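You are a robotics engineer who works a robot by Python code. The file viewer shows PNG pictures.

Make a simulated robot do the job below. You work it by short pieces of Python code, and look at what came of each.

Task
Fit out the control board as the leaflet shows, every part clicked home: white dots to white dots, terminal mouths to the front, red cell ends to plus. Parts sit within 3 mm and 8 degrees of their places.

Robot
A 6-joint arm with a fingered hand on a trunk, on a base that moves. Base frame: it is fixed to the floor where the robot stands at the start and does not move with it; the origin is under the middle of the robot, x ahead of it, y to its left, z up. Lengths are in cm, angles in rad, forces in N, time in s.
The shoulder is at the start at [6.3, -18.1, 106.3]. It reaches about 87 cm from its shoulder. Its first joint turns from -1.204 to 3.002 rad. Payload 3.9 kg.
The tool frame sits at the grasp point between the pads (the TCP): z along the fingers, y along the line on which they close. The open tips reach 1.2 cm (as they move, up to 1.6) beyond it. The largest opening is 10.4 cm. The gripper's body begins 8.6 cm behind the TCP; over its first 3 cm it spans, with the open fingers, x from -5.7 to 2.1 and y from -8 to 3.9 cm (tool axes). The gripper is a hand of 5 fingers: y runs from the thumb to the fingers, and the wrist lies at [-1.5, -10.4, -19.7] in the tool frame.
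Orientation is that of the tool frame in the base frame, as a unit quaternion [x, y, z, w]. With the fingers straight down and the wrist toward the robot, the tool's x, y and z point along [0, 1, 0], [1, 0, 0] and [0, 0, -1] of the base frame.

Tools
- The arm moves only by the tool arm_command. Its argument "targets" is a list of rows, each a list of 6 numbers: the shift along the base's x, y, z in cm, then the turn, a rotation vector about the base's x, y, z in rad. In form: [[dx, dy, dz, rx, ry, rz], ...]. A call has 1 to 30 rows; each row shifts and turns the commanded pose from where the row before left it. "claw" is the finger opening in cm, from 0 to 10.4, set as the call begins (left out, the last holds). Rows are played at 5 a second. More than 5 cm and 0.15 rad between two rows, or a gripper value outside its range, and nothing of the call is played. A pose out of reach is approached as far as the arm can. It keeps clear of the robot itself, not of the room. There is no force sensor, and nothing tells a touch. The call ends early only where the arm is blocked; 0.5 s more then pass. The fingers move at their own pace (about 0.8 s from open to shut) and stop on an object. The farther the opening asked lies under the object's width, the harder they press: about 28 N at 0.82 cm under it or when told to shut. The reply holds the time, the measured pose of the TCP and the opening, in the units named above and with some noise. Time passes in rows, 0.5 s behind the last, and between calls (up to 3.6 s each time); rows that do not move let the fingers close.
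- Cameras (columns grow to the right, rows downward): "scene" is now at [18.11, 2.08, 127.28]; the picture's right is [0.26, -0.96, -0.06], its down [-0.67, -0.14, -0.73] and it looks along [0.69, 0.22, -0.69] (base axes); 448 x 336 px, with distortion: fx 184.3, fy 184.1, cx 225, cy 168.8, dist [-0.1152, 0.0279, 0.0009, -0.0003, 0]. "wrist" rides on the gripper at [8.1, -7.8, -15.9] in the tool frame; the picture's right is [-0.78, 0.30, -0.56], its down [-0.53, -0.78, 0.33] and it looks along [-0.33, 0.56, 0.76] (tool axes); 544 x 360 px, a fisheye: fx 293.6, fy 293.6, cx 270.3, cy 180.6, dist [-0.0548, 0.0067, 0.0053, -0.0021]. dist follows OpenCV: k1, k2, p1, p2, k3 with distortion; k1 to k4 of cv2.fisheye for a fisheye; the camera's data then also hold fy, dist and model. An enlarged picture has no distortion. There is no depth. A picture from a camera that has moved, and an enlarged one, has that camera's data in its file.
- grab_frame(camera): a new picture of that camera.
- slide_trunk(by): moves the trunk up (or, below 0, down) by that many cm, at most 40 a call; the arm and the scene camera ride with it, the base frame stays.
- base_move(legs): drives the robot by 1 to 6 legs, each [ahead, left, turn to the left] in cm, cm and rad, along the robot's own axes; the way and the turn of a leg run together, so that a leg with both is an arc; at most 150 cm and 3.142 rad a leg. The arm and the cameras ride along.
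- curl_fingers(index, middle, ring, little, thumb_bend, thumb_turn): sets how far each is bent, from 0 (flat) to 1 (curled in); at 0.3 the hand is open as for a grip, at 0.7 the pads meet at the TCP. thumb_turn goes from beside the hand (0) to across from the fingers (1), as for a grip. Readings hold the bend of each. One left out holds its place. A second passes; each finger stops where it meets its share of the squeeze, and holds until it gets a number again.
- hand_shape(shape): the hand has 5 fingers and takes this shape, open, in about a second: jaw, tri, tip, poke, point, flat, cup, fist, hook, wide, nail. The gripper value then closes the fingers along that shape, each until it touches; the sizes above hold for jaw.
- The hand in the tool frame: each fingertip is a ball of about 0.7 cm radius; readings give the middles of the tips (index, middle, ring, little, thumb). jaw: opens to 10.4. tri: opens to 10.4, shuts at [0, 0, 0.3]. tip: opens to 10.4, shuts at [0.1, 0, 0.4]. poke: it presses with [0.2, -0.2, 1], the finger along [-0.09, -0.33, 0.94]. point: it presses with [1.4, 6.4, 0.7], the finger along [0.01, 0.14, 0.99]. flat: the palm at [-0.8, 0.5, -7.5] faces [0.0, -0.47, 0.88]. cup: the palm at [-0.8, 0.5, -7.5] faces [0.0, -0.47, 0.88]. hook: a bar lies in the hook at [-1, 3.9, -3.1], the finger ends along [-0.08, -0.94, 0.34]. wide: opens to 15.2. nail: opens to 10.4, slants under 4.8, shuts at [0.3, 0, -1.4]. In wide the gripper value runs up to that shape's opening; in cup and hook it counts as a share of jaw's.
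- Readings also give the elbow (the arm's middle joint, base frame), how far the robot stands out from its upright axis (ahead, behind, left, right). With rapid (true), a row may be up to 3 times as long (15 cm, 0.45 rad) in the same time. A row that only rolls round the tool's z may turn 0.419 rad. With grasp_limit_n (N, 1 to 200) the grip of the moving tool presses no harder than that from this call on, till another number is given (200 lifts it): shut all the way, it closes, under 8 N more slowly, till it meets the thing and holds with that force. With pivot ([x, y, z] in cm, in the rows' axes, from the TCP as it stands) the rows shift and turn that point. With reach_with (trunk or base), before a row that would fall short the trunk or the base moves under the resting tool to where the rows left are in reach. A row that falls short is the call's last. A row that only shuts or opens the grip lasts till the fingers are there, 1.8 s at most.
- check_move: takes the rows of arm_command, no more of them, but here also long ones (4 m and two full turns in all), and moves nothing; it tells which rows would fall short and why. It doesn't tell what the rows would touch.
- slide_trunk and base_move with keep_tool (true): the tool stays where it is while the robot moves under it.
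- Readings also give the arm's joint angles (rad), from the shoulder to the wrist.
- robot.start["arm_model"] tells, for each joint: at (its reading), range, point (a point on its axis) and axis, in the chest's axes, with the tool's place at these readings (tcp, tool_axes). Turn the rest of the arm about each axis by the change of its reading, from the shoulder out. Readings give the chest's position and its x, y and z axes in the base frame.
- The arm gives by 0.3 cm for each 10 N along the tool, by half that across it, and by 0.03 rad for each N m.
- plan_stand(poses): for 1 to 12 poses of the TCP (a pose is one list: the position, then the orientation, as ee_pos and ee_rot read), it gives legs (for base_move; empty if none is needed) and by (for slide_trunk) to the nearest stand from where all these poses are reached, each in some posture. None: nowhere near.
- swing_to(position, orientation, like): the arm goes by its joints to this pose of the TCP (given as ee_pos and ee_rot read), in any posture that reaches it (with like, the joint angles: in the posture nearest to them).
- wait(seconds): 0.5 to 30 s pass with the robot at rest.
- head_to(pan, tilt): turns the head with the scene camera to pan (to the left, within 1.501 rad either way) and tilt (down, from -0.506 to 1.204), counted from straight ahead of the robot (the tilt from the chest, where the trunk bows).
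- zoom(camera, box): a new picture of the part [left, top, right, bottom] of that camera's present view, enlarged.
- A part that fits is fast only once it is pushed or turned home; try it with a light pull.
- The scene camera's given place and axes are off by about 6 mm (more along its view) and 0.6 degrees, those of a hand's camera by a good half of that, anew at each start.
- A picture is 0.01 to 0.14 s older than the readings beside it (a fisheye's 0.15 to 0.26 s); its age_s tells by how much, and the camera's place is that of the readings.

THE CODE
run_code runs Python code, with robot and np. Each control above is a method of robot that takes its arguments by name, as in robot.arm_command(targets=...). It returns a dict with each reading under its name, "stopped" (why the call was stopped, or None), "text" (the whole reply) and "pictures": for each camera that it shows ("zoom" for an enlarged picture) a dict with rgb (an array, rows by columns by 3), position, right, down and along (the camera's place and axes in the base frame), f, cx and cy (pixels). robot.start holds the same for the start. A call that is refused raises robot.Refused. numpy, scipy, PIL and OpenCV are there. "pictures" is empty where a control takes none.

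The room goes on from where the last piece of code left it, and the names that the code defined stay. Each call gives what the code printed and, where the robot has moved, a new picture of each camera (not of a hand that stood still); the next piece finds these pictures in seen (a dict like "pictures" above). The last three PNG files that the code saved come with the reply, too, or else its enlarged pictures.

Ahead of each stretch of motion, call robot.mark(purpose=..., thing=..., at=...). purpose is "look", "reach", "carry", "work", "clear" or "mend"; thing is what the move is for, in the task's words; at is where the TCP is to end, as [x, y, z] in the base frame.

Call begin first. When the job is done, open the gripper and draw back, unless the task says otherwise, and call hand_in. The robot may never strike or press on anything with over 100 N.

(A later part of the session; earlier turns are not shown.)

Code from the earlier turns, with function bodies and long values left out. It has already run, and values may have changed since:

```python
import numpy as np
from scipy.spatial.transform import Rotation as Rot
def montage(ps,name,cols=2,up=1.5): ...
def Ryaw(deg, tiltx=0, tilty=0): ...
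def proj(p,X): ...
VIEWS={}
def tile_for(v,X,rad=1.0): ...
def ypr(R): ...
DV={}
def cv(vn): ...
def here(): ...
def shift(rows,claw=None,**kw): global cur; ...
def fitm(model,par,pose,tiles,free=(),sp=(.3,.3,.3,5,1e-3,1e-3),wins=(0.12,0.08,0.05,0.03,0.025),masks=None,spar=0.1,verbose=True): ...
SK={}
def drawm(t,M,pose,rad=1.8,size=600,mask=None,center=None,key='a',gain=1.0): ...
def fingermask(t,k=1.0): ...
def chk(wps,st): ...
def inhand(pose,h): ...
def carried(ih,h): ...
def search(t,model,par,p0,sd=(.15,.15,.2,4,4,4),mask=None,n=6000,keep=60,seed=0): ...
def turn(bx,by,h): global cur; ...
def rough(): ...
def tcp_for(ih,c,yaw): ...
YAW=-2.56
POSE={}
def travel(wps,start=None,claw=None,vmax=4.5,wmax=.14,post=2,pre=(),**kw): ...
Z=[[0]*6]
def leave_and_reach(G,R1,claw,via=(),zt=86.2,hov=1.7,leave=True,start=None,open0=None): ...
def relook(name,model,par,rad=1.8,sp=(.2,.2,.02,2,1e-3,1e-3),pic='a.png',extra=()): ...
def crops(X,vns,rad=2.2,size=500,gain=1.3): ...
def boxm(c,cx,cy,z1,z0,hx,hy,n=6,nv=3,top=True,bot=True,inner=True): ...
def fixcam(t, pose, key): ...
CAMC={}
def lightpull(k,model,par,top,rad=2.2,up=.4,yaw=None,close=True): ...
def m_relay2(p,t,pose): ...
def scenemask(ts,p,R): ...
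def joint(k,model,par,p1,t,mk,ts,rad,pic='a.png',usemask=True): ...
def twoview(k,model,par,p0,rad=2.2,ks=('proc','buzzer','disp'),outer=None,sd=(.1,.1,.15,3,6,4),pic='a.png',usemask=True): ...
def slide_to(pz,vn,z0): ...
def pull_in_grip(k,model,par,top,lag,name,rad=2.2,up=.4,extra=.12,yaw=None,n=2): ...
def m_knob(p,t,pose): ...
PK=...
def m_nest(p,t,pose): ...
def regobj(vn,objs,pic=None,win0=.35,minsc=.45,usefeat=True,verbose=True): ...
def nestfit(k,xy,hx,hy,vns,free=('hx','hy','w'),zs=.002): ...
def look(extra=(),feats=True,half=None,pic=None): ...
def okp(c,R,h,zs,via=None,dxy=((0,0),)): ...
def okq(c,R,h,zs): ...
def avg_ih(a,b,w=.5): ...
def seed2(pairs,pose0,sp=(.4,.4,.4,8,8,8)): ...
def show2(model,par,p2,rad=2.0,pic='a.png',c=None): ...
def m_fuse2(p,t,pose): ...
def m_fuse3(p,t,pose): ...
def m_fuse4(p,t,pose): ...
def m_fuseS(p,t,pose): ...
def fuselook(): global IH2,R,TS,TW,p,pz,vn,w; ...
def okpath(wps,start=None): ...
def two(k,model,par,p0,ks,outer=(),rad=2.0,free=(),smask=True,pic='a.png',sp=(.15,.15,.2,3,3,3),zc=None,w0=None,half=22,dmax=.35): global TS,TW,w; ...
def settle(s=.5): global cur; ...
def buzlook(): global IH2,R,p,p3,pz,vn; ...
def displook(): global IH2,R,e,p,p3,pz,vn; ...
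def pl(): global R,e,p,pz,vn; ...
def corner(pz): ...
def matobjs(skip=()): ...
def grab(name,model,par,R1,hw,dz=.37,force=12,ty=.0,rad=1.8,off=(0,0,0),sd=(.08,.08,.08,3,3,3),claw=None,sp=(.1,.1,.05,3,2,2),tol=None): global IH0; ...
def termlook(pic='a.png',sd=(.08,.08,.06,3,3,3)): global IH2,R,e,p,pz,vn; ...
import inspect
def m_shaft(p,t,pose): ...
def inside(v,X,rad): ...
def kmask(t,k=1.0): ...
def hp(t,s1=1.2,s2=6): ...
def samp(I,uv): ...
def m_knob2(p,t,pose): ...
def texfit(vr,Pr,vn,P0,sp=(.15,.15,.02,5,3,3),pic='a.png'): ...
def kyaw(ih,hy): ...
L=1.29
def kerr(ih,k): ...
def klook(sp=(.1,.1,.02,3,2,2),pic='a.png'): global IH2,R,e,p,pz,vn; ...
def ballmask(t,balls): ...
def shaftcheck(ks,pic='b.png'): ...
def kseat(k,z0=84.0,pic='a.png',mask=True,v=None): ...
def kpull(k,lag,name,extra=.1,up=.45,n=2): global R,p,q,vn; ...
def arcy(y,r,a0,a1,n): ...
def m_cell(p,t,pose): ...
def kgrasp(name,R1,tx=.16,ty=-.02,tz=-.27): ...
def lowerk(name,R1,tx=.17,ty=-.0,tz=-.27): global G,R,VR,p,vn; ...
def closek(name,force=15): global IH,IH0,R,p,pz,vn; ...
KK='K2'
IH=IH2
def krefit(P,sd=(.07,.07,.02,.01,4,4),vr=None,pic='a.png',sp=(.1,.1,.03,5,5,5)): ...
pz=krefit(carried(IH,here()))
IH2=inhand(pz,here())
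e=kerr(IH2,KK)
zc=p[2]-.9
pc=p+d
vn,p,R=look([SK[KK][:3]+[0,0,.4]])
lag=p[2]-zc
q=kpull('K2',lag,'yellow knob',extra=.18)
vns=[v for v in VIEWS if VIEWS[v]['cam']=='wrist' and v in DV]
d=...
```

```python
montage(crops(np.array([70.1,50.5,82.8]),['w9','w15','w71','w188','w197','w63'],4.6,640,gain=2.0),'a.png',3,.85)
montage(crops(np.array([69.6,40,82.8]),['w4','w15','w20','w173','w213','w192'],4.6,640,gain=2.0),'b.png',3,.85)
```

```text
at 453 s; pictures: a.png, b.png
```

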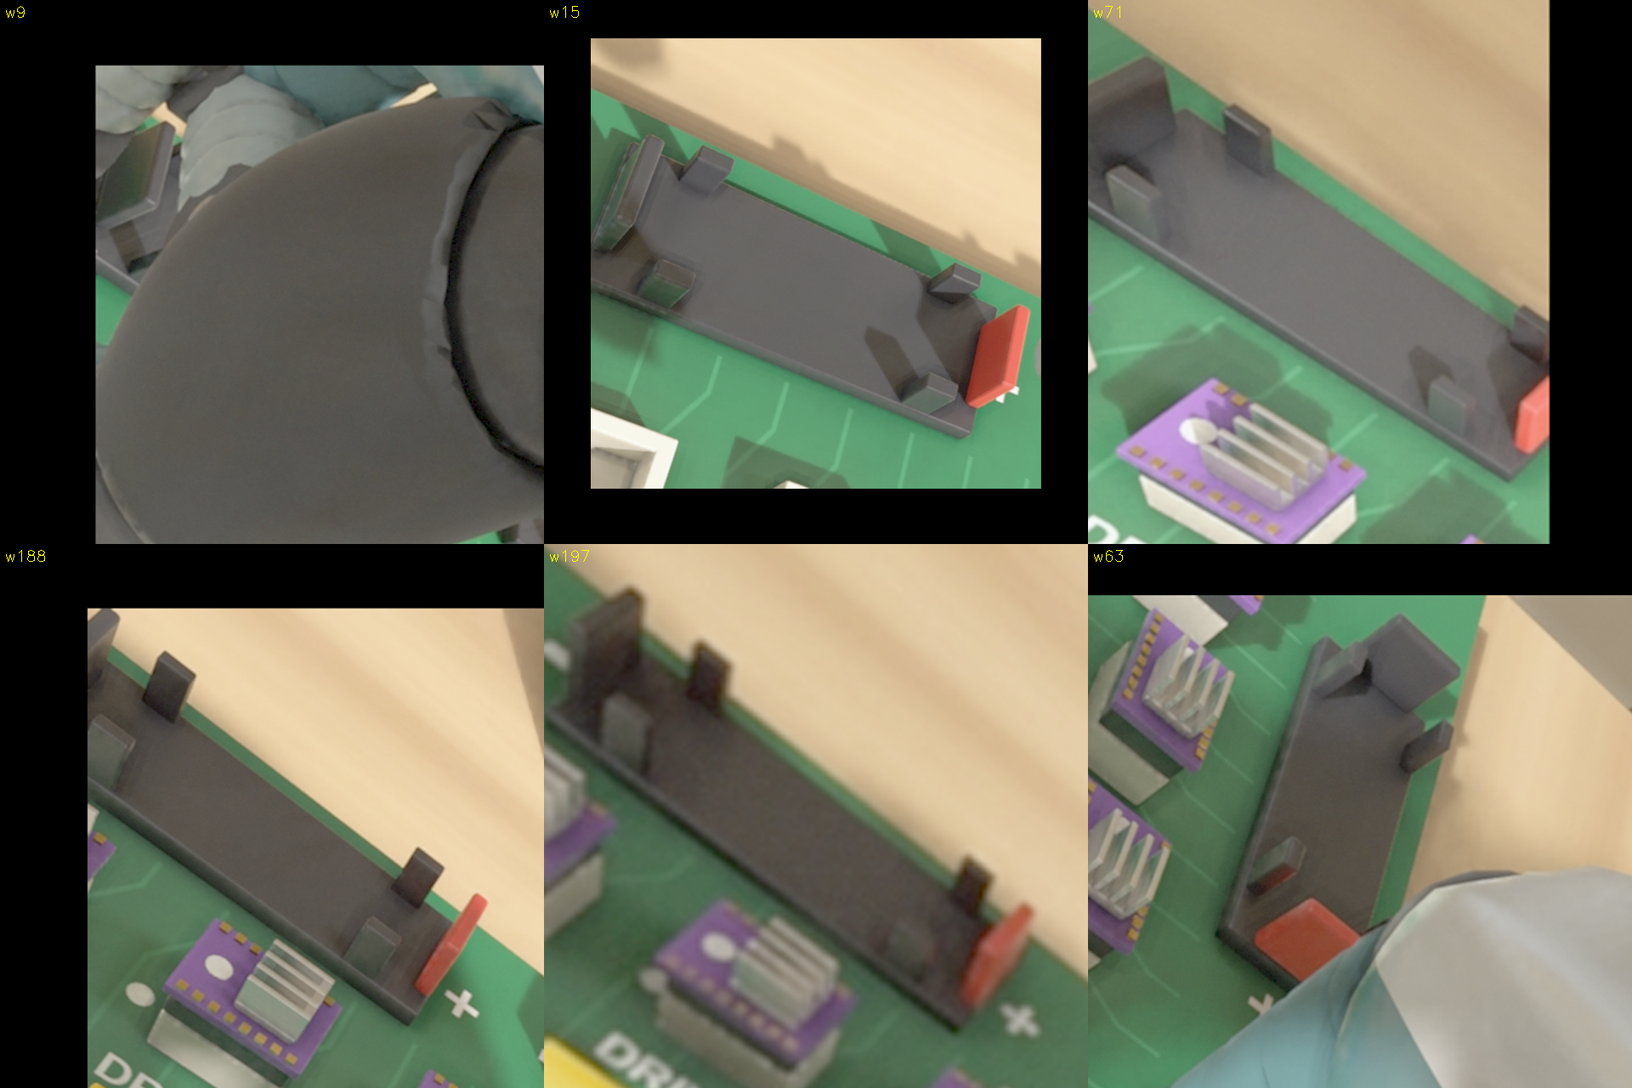

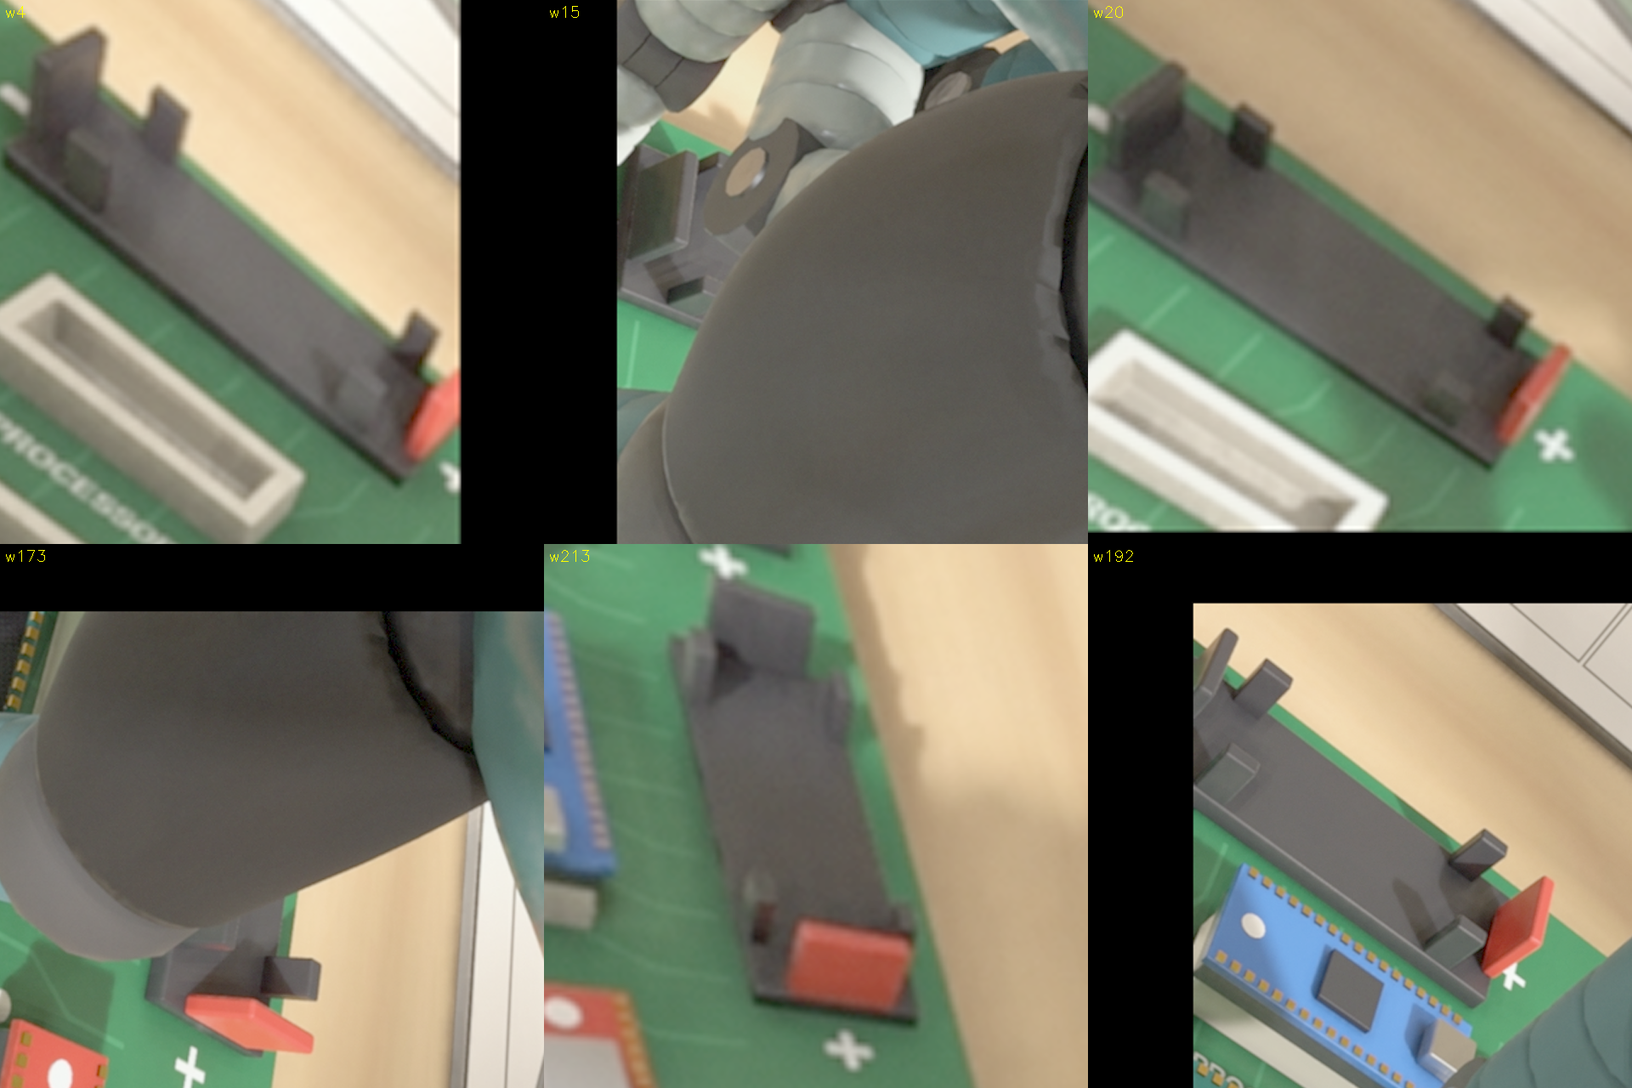

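```python
def m_hold(p,t,pose):
    c=fixcam(t,pose,'hold');o=boxm(c,0,0,0,-p['tb'],p['bx'],p['by'],n=8,nv=0,inner=False)
    for s in(-1,1):
        o+=boxm(c,0,s*p['ey'],p['he'],0,p['ex'],p['et'],n=4,nv=4,bot=(s<0),inner=False)
        for u in(-1,1):
            if u>0: o+=boxm(c,u*p['px'],s*p['py'],p['hp'],0,p['pt'],p['pw'],n=2,nv=3,bot=False,inner=False)
            else: o+=boxm(c,u*p['px'],s*p['py'],p['hp'],0,p['pt'],p['pw'],n=2,nv=0,bot=False,inner=True)
    return o
PH=dict(tb=.3,bx=1.25,by=3.55,ey=3.42,he=1.5,ex=.8,et=.1,px=1.07,py=2.3,hp=1.1,pt=.12,pw=.3)
X=np.r_[70.1,50.5,82.2,YAW,0,0];V1=['w15','w71','w188','w197','w63','w213']
tl=[tile_for(cv(v),X[:3]+[0,0,.6],4) for v in V1];CAMC.clear()
montage([drawm(t,m_hold(PH,t,X),X,4.6,640,center=X[:3]+[0,0,.6],gain=2.0) for t in tl],'a.png',3,.85)
```

```text
at 453 s; pictures: a.png
```

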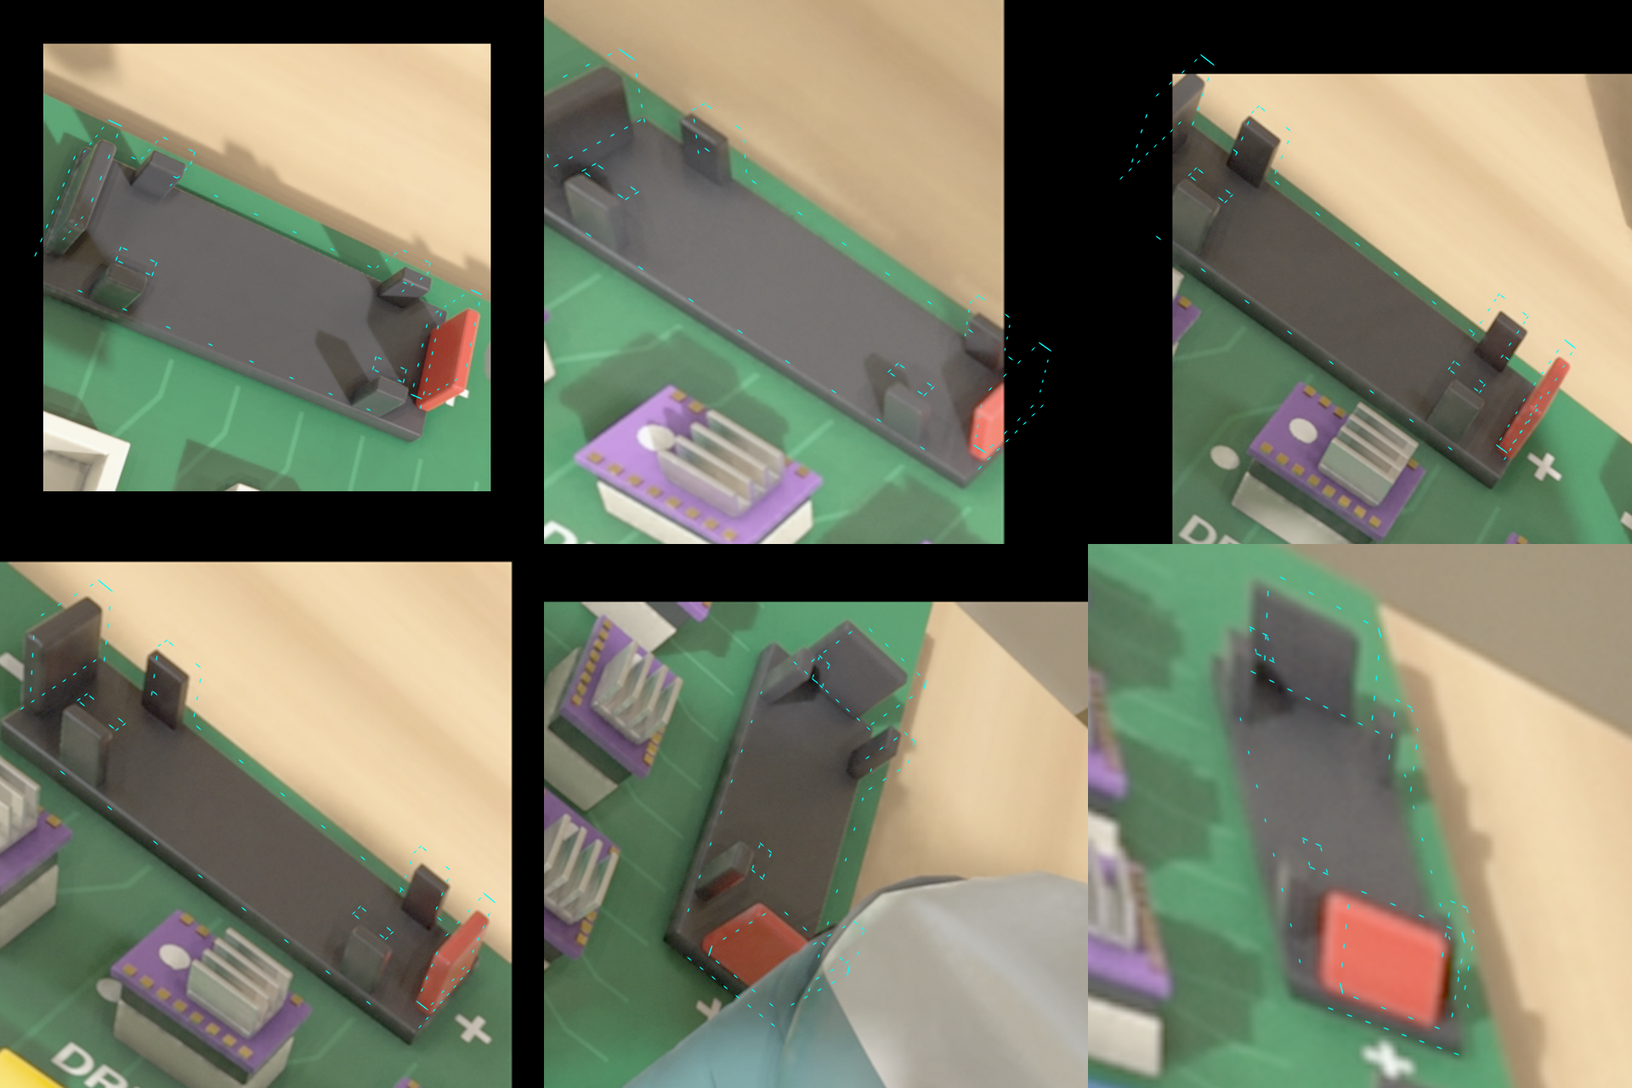

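```python
X=np.r_[69.84,50.5,82.2,YAW,0,0];V1=['w15','w71','w188','w197','w63','w213','w3','w19','w171']
tl=[tile_for(cv(v),X[:3]+[0,0,.6],4) for v in V1];CAMC.clear();mks=[fingermask(t) for t in tl]
X,par=fitm(m_hold,PH,X,tl,tuple(PH),sp=(.2,.2,.1,.3,1e-3,1e-3),wins=(.12,.09,.06,.04,.03),spar=.1);SK['H1']=X;PH1=par
montage([drawm(t,m_hold(par,t,X),X,4.6,640,center=X[:3]+[0,0,.6],gain=2.0) for t in tl[:6]],'a.png',3,.85)
X=np.r_[69.37,40.0,X[2],YAW,0,0];V2=['w4','w20','w173','w213','w192','w216','w33','w113']
tl=[tile_for(cv(v),X[:3]+[0,0,.6],4) for v in V2];CAMC.clear()
X,sc=search(tl[1],m_hold,par,X,(.15,.25,.005,.1,.01,.01),n=3000);print(X,sc)
X,_=fitm(m_hold,par,X,tl,(),sp=(.2,.2,.1,.3,1e-3,1e-3),wins=(.09,.06,.04,.03));SK['H2']=X
montage([drawm(t,m_hold(par,t,X),X,4.6,640,center=X[:3]+[0,0,.6],gain=2.0) for t in tl[:6]],'b.png',3,.85)
```

```text
pose [69.83  50.446 82.308] [-2.5 -0.   0. ] sd [0.002 0.001 0.005] [0. 0. 0.] {'tb': 0.426, 'bx': 1.249, 'by': 3.532, 'ey': 3.435, 'he': 1.264, 'ex': 0.759, 'et': 0.137, 'px': 1.069, 'py': 2.391, 'hp': 0.939, 'pt': 0.121, 'pw': 0.284} used 780/974 inl 0.79
[ 6.93528533e+01  4.00876716e+01  8.23078415e+01 -2.57424539e+00
  6.52105589e-04  1.03240102e-03] 0.7335559489283593
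pose [69.371 40.078 82.307] [-2.5  0.   0. ] sd [0.003 0.002 0.002] [0. 0. 0.] {} used 709/864 inl 0.84
at 453 s; pictures: a.png, b.png
```

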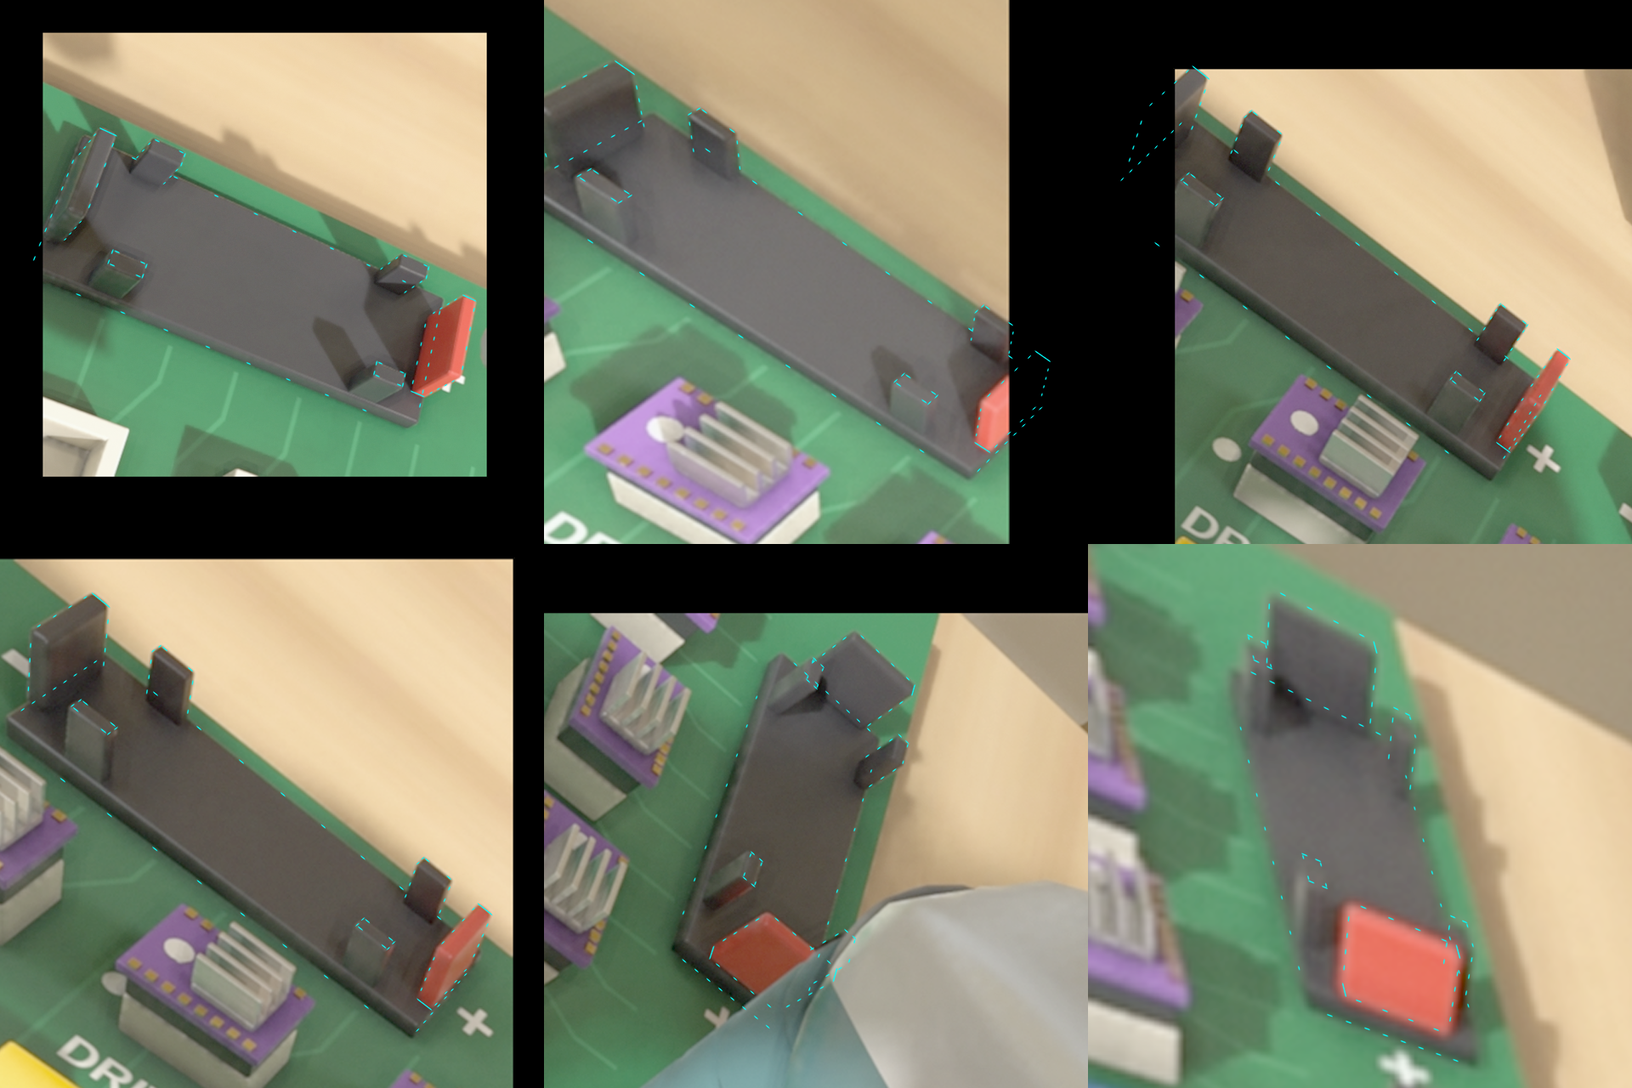

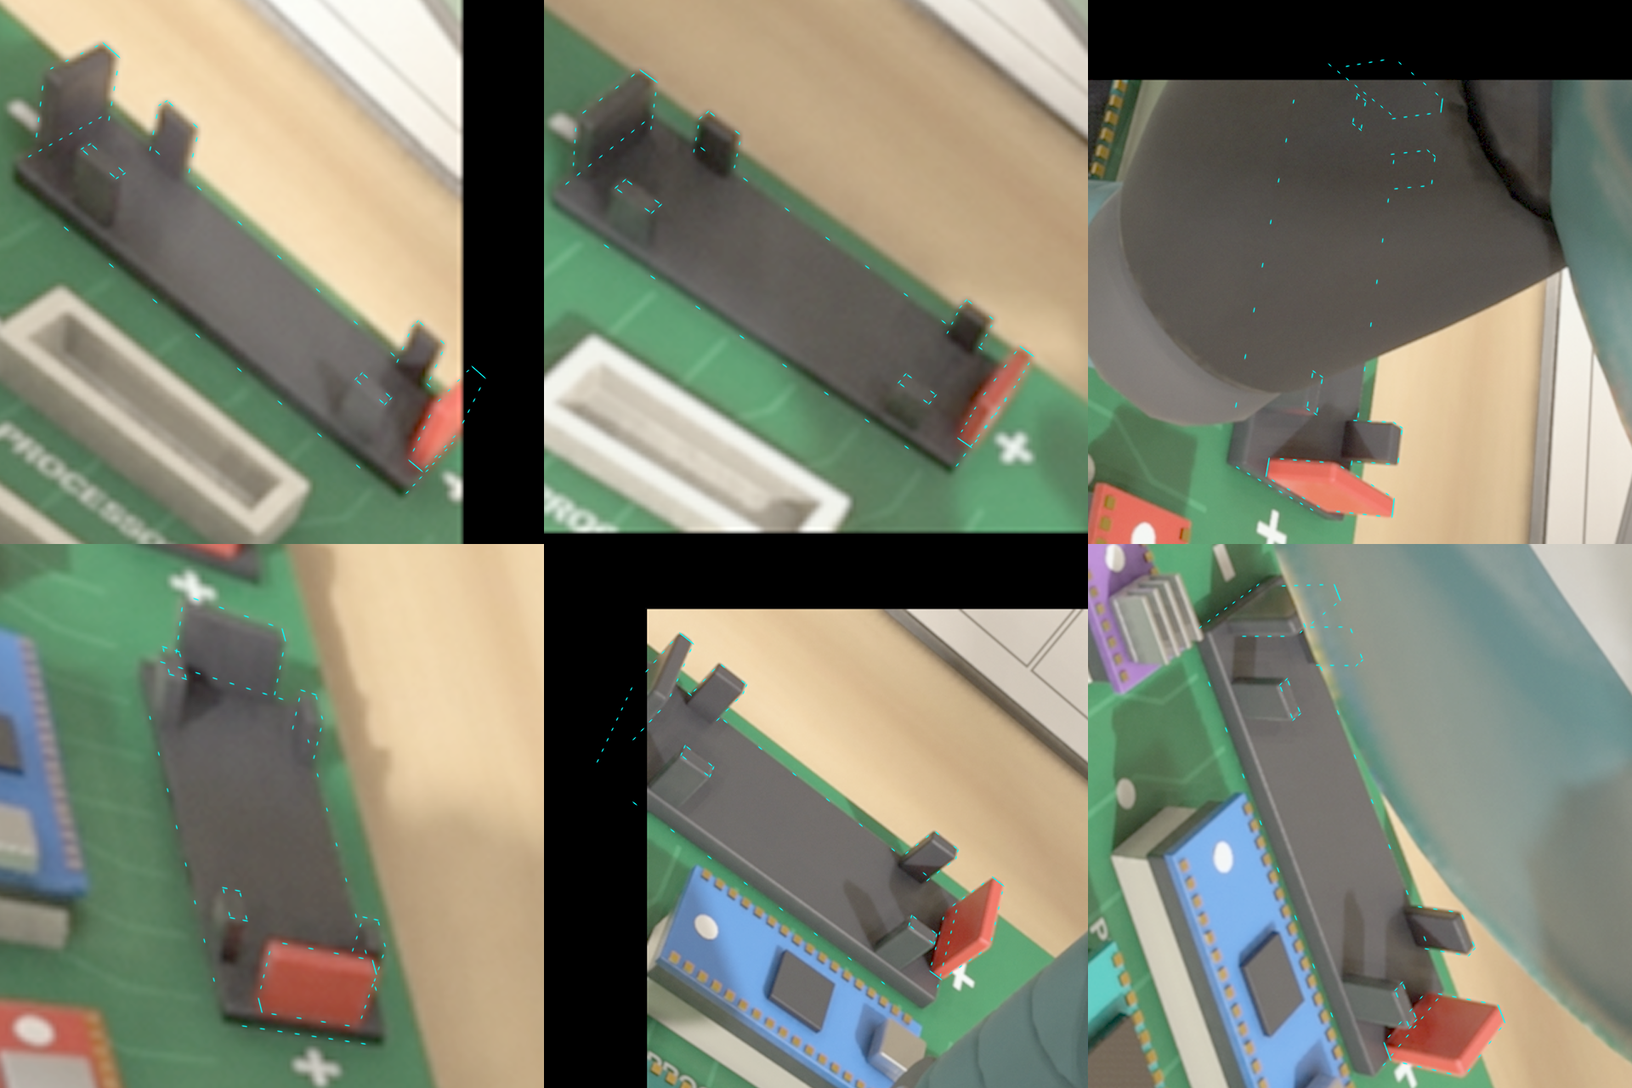

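```python
PH=PH1
def tab(name,c,zs,yaws,hs,lean=0):
    for h in hs:
        print(name,'h',h,'lean',lean,' '.join('%g:%s'%(y,'ok' if okq(c,Ryaw(y,0,lean),h,zs) else '-') for y in yaws))
tab('kwhite',POSE['kwhite'],(86,81.7),(-30,-15,-3,10,25,45,60,75,88,100),(32.2,29,27))
tab('kblue',POSE['kblue'],(86,81.7),(-30,-15,-3,10,25,45,60,75,88,100),(32.2,29,27))
tab('K3',SK['K3'],(86.5,82.8),(-3,10,25,45,60,75,88),(32.2,29,27))
tab('K4',SK['K4'],(86.5,82.8),(-3,10,25,45,60,75,88),(32.2,29,27))
for lean in (0,-12,12):
    tab('cell2',POSE['cell2'],(86,82),(-92.5,87.5),(32.2,27,22),lean)
    tab('H2',SK['H2'],(87,84),(-92.5,-2.5,87.5),(32.2,27,22),lean)
```

```text
kwhite h 32.2 lean 0 -30:ok -15:- -3:- 10:- 25:- 45:- 60:ok 75:ok 88:ok 100:ok
kwhite h 29 lean 0 -30:ok -15:ok -3:ok 10:- 25:- 45:- 60:ok 75:ok 88:ok 100:ok
kwhite h 27 lean 0 -30:ok -15:ok -3:ok 10:ok 25:ok 45:ok 60:ok 75:ok 88:ok 100:ok
kblue h 32.2 lean 0 -30:ok -15:ok -3:ok 10:- 25:- 45:- 60:- 75:ok 88:ok 100:ok
kblue h 29 lean 0 -30:ok -15:ok -3:ok 10:ok 25:ok 45:ok 60:ok 75:ok 88:ok 100:ok
kblue h 27 lean 0 -30:ok -15:ok -3:ok 10:ok 25:ok 45:ok 60:ok 75:ok 88:ok 100:ok
K3 h 32.2 lean 0 -3:ok 10:ok 25:ok 45:ok 60:ok 75:ok 88:ok
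K3 h 29 lean 0 -3:- 10:ok 25:ok 45:ok 60:ok 75:ok 88:ok
K3 h 27 lean 0 -3:- 10:- 25:ok 45:ok 60:ok 75:ok 88:ok
K4 h 32.2 lean 0 -3:ok 10:ok 25:ok 45:ok 60:ok 75:ok 88:ok
K4 h 29 lean 0 -3:ok 10:ok 25:ok 45:ok 60:ok 75:ok 88:ok
K4 h 27 lean 0 -3:ok 10:ok 25:ok 45:ok 60:ok 75:ok 88:ok
cell2 h 32.2 lean 0 -92.5:- 87.5:-
cell2 h 27 lean 0 -92.5:- 87.5:-
cell2 h 22 lean 0 -92.5:- 87.5:-
H2 h 32.2 lean 0 -92.5:- -2.5:ok 87.5:ok
H2 h 27 lean 0 -92.5:- -2.5:ok 87.5:ok
H2 h 22 lean 0 -92.5:- -2.5:ok 87.5:ok
cell2 h 32.2 lean -12 -92.5:- 87.5:-
cell2 h 27 lean -12 -92.5:- 87.5:-
cell2 h 22 lean -12 -92.5:- 87.5:-
H2 h 32.2 lean -12 -92.5:- -2.5:ok 87.5:ok
H2 h 27 lean -12 -92.5:- -2.5:ok 87.5:ok
H2 h 22 lean -12 -92.5:- -2.5:ok 87.5:ok
cell2 h 32.2 lean 12 -92.5:ok 87.5:-
cell2 h 27 lean 12 -92.5:ok 87.5:-
cell2 h 22 lean 12 -92.5:ok 87.5:-
H2 h 32.2 lean 12 -92.5:ok -2.5:ok 87.5:-
H2 h 27 lean 12 -92.5:ok -2.5:ok 87.5:-
H2 h 22 lean 12 -92.5:ok -2.5:ok 87.5:-
at 453 s; pictures: scene, wrist
```

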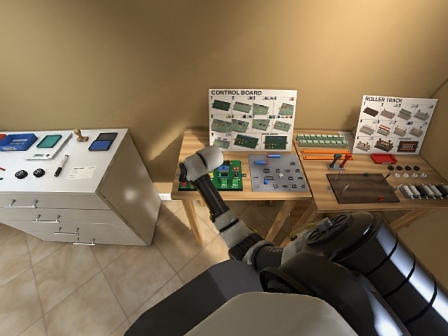

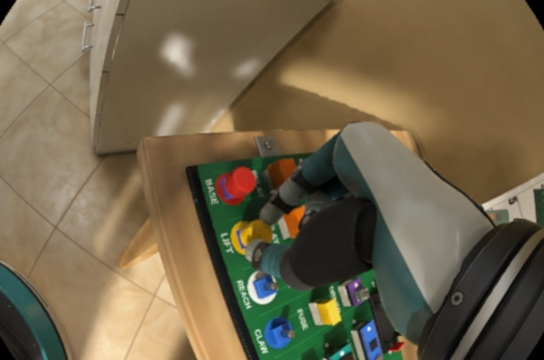

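```python
R1=Ryaw(72);G=kgrasp('kwhite',R1,.15,0);p,R=here()
via=[(np.r_[60,34,86.4],Ryaw(66))]
print(okpath([(p+[0,0,2.3],R)]+via+[(G+[0,3,3.5],R1),(G+[0,0,2],R1),(G-[0,0,.3],R1)]))
robot.mark(purpose='reach',thing='white knob',at=G.tolist())
leave_and_reach(G,R1,2.6,via=via,hov=1.7,zt=85.8);settle()
SKIP={'kwhite'};pz=relook('kwhite',m_knob,PK,sp=(.2,.2,.02,1e-3,1e-3,1e-3))
```

```text
ok
t 457.4 ee [60.84, 14.45, 83.73] [7.136e+01 3.400e-01 6.000e-02] w 2.79 tips [-0.02, 1.94, 0.48] [-0.07, -2.09, 0.25]
  q [-0.26  1.31  0.    1.4   1.99 -0.9  -1.17]
w221 dv [0.24 0.11 0.01] [-1.  -5.  -0.7] kblue 0.01 nlong 0.01 nA 0.01 nR1 0.01 nC 0.00 nD 0.00 | tcp [61.165 14.061 83.794] [ 7.178e+01  1.800e-01 -4.000e-02]
pose [60.918 13.89  82.272] [ 1.4 -0.   0. ] sd [0.01  0.005 0.017] [0. 0. 0.] {} used 33/40 inl 0.91
  moved [ 0.01 -0.01  0.01  1.38] score 1.05
at 458 s; pictures: scene, wrist, a.png
```

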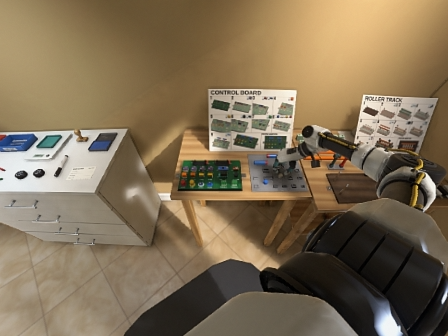

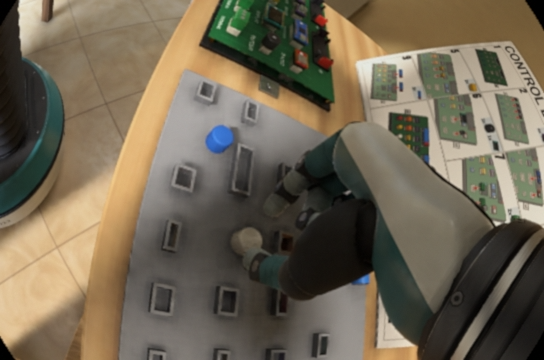

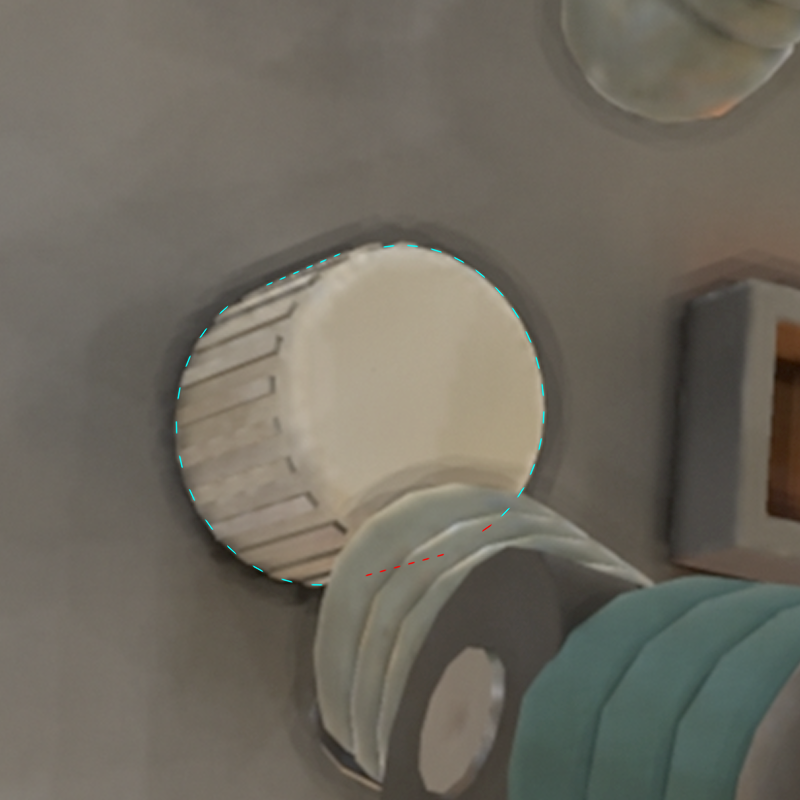

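```python
lowerk('kwhite',R1,tx=.14,ty=-.02)
```

```text
t 459.0 ee [60.77, 13.88, 82.18] [7.194e+01 4.500e-01 7.000e-02] w 2.79 tips [-0.02, 1.94, 0.48] [-0.07, -2.09, 0.25]
w222 dv [0.08 0.22 0.01] [-1.7 -6.2 -0.1] kblue 0.01 nlong 0.00 nA 0.00 nR1 0.01 nC 0.00 nD 0.00 | tcp [61.029 13.696 82.051] [7.227e+01 2.600e-01 5.000e-02]
pose [60.906 13.882 82.275] [ 1.4 -0.   0. ] sd [0.004 0.003 0.005] [0. 0. 0.] {} used 40/40 inl 0.85
  moved [-0.01 -0.01  0.  ]
  part in tool [0.17 0.14 0.13] gap index 0.16 thumb 0.54
  knob top in tool [ 0.175  0.14  -0.222]
at 460 s; pictures: scene, wrist, a.png
```

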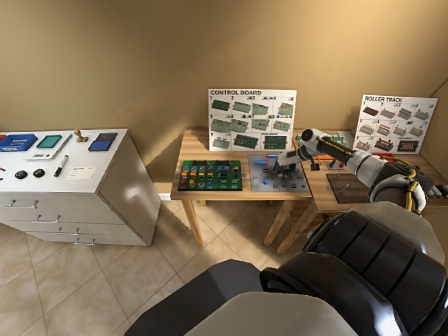

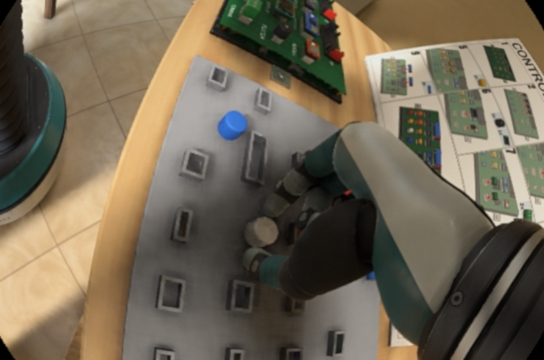

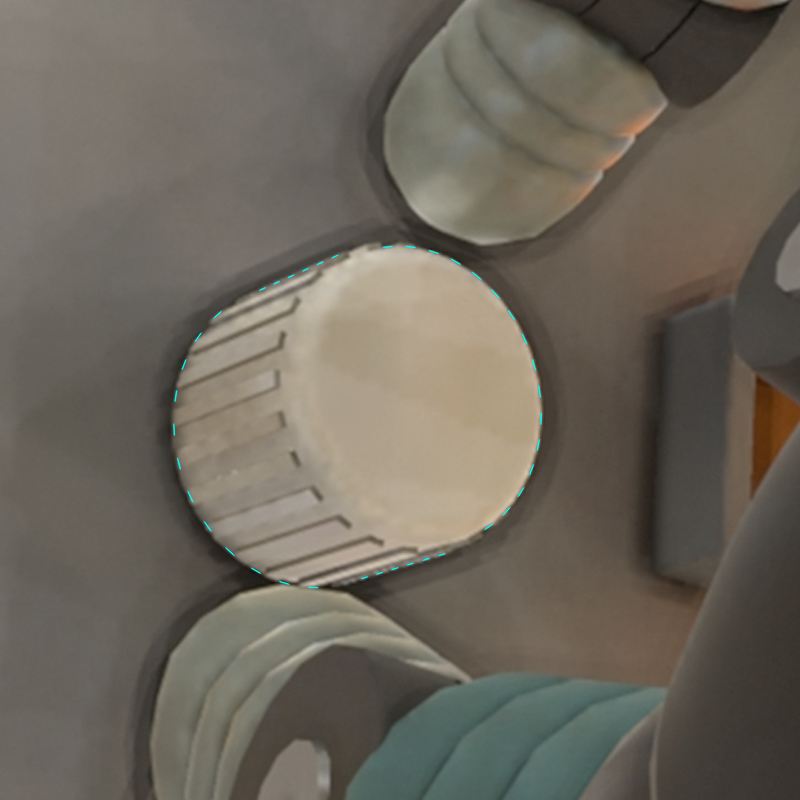

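```python
closek('kwhite')
```

```text
t 461.0 ee [60.78, 13.89, 82.22] [7.194e+01 3.400e-01 5.000e-02] w 1.52 tips [0.35, 1.23, 0.34] [-0.11, -1.43, 0.17]
w223 dv [0.09 0.23 0.01] [-2.1 -6.8 -0.3] kblue 0.01 nlong 0.01 nA 0.01 nR1 0.01 nC 0.01 nD 0.01 | tcp [61.038 13.678 82.06 ] [7.226e+01 2.800e-01 2.000e-02]
  tex ncc 0.69 n 3971 [60.769 13.761 82.292] [-1.1 -1.  -0. ]
  tex ncc 0.81 n 4186 [60.769 13.723 82.302] [-4.2 -0.1  0.3]
  tex ncc 0.77 n 3756 [60.762 13.721 82.31 ] [10.9 -0.1  0.1]
  tex ncc 0.81 n 4204 [60.771 13.726 82.303] [-4.1 -0.3  0.5]
  in hand [ 0.271 -0.036 -0.242] moved [ 0.096 -0.176 -0.02 ]
at 461 s; pictures: scene, wrist, a.png
```

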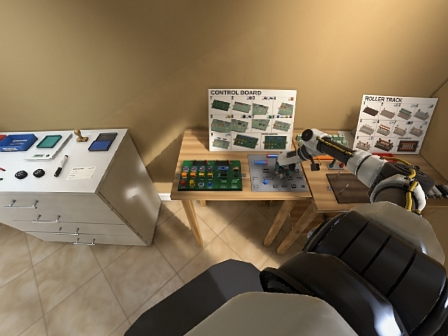

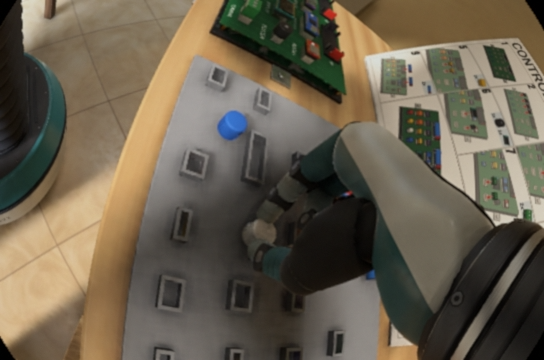

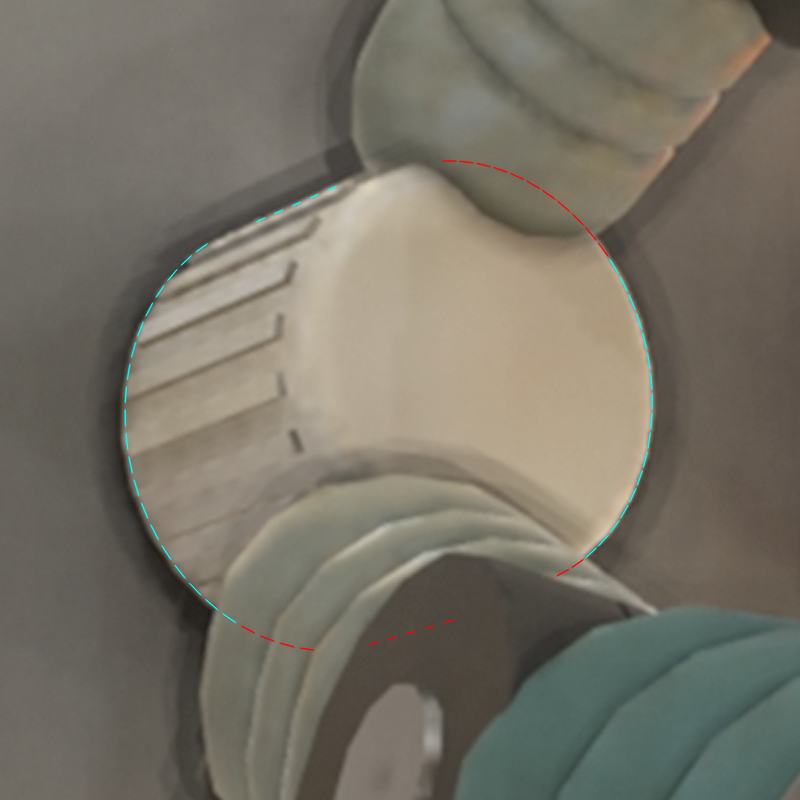

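```python
KK='K3';KY=kyaw(IH,52);Z0=IH[0][2]
tp,tR=tcp_for(IH,SK[KK][:3]+[0,0,L+.65],KY);print(tp,ypr(tR))
robot.mark(purpose='carry',thing='white knob',at=(tp-[0,0,1.45]).tolist())
p,R=here();d=np.array([-.05,1.]);
wps=[(p+[0,0,.5],R,.5),(p+[0,0,1.5],R),(p+[0,1.5,3.6],R),(np.r_[60,34,86.4],Ryaw(64)),(np.r_[tp[:2]-2.5*d,86.3],tR),(tp+[0,0,.8],tR,2.5),(tp,tR)]
travel(wps,claw=0,grasp_limit_n=9);settle();zc=None
def klook(sp=(.1,.1,.02,5,3,3),pic='a.png'):
    global vn,p,R,pz,IH2,e
    vn,p,R=look([carried(IH,rough())[:3],SK[KK][:3]])
    if zc:print('lag %.2f'%(p[2]-zc))
    pz=krefit(carried(IH,here()),sd=(.07,.07,.01,.01,2.5,2.5),sp=sp,pic=pic);IH2=inhand(pz,here())
    print('  in hand',IH2[0].round(3),'moved',(IH2[0]-IH[0]).round(3),np.degrees(Rot.from_matrix(IH2[1]@IH[1].T).as_rotvec()).round(1));e=kerr(IH2,KK)
klook();shaftcheck(['K3','K4'],None)
```

```text
[57.93779826 49.45486833 85.18849784] [52.   -0.28  0.19]
t 464.4 ee [57.66, 49.87, 85.27] [51.72 -0.37  0.36] w 1.45 tips [0.15, 1.27, 0.44] [0.08, -1.4, 0.28]
  q [ 0.26  0.14  0.    1.8   0.33 -1.4  -0.28]
w224 n 9 rms 0.005 max 0.009 dv [ 0.07  0.18 -0.05] [ 0.5 -0.9 -2.3]
  map tcp [57.897 49.585 85.151] [51.89 -0.92  0.24]
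  search [ 57.62  49.72  85.39 -24.47  -1.26  -0.1 ] 0.82
  tex ncc 0.56 n 3655 [57.605 49.742 85.407] [-26.9  -0.9  -1. ]
  in hand [ 0.324 -0.053 -0.26 ] moved [ 0.054 -0.017 -0.018] [ 0.5 -0.9  2.4]
  bore mouth to shaft top [ 0.074 -0.13  -0.627] tilt [-0.9 -1. ] top z 85.41
  K3 seen off by [ 0.002 -0.005]
  K4 seen off by [-0.001  0.   ]
at 465 s; pictures: scene, wrist, a.png
```

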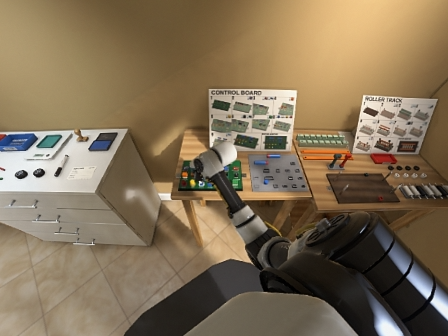

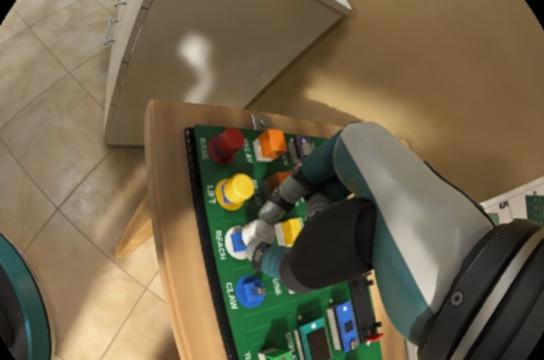

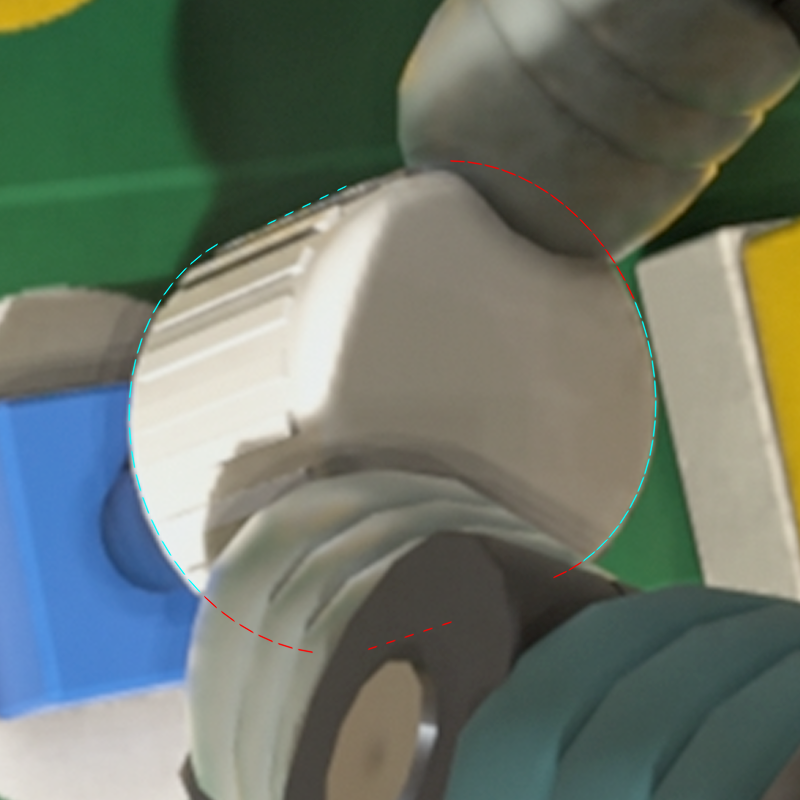

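```python
IH=inhand(slide_to(pz,vn,Z0-.005),here());e=kerr(IH,KK);p,R=here()
shift([[e[0],e[1],e[2]+.3],[0,0,-.13]]+Z);settle();klook()
```

```text
slid 0.02 along the view
  bore mouth to shaft top [ 0.065 -0.132 -0.615] tilt [-0.9 -1. ] top z 85.39
t 465.6 ee [57.81, 49.69, 84.88] [51.72 -0.37  0.36] w 1.41 tips [0.15, 1.27, 0.44] [0.08, -1.4, 0.28]
w225 n 7 rms 0.006 max 0.015 dv [-0.04  0.24 -0.01] [ 0.1 -0.9 -0.6]
  map tcp [58.001 49.387 84.767] [51.9  -0.93  0.26]
  search [ 57.72  49.54  85.01 -26.9   -1.14   1.1 ] 0.8
  tex ncc 0.45 n 3794 [57.707 49.535 85.031] [-28.2  -0.4   0.9]
  in hand [ 0.32  -0.061 -0.269] moved [ 0.002 -0.015 -0.022] [0.8 1.8 1.3]
  bore mouth to shaft top [ 0.015  0.065 -0.252] tilt [-0.4  0.9] top z 85.03
at 466 s; pictures: scene, wrist, a.png
```

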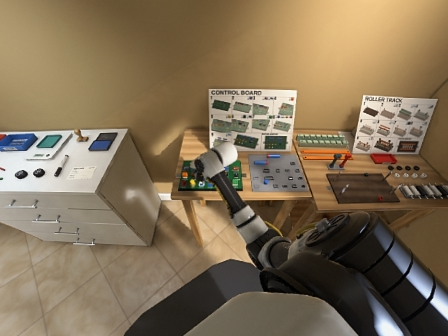

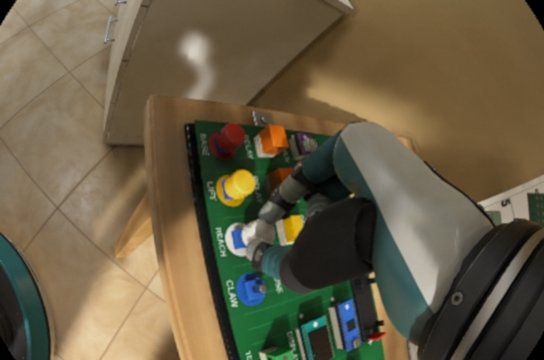

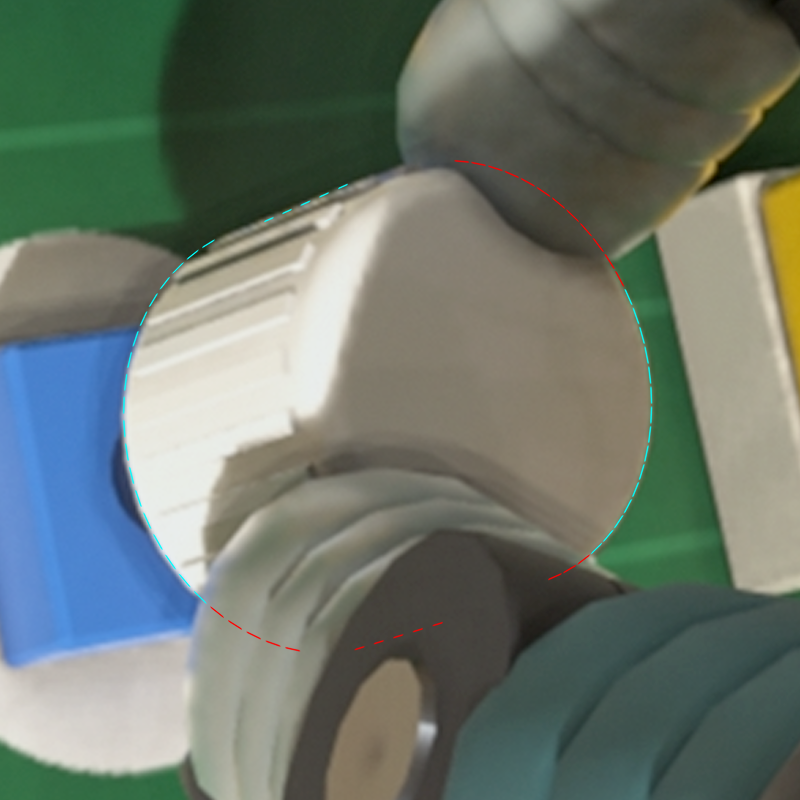

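```python
IH=inhand(slide_to(pz,vn,Z0-.005),here());e=kerr(IH,KK);p,R=here();zc=p[2]-.72;pc=p+[e[0],e[1],0]
shift([[e[0],e[1],-.08],[0,0,-.16],[0,0,-.16],[0,0,-.16],[0,0,-.16]]+Z);settle();klook(sp=(.07,.07,.03,5,4,4));print('hand off in tool',(R.T@(p-pc))[:2].round(3),'top off axis',(pz-SK[KK])[:2].round(3))
```

```text
slid 0.03 along the view
  bore mouth to shaft top [-0.001  0.063 -0.23 ] tilt [-0.4  0.9] top z 85.01
t 467.4 ee [57.67, 49.75, 84.19] [51.72 -0.37  0.36] w 1.43 tips [0.15, 1.27, 0.44] [0.08, -1.4, 0.28]
w226 n 7 rms 0.004 max 0.012 dv [ 0.1   0.27 -0.  ] [ 0.6 -1.4 -1.3]
  map tcp [57.921 49.438 84.004] [51.9  -0.95  0.29]
lag -0.04
  search [ 57.6   49.59  84.25 -28.23  -1.48  -1.02] 0.67
  tex ncc 0.42 n 3722 [57.591 49.597 84.256] [-26.1  -0.7  -1.9]
  in hand [ 0.355 -0.074 -0.257] moved [ 0.046 -0.024 -0.009] [-1.4 -2.4 -2.1]
  bore mouth to shaft top [0.067 0.012 0.524] tilt [-0.7 -1.9] top z 84.26
hand off in tool [ 0.062 -0.07 ] top off axis [-0.11   0.005]
at 468 s; pictures: scene, wrist, a.png
```

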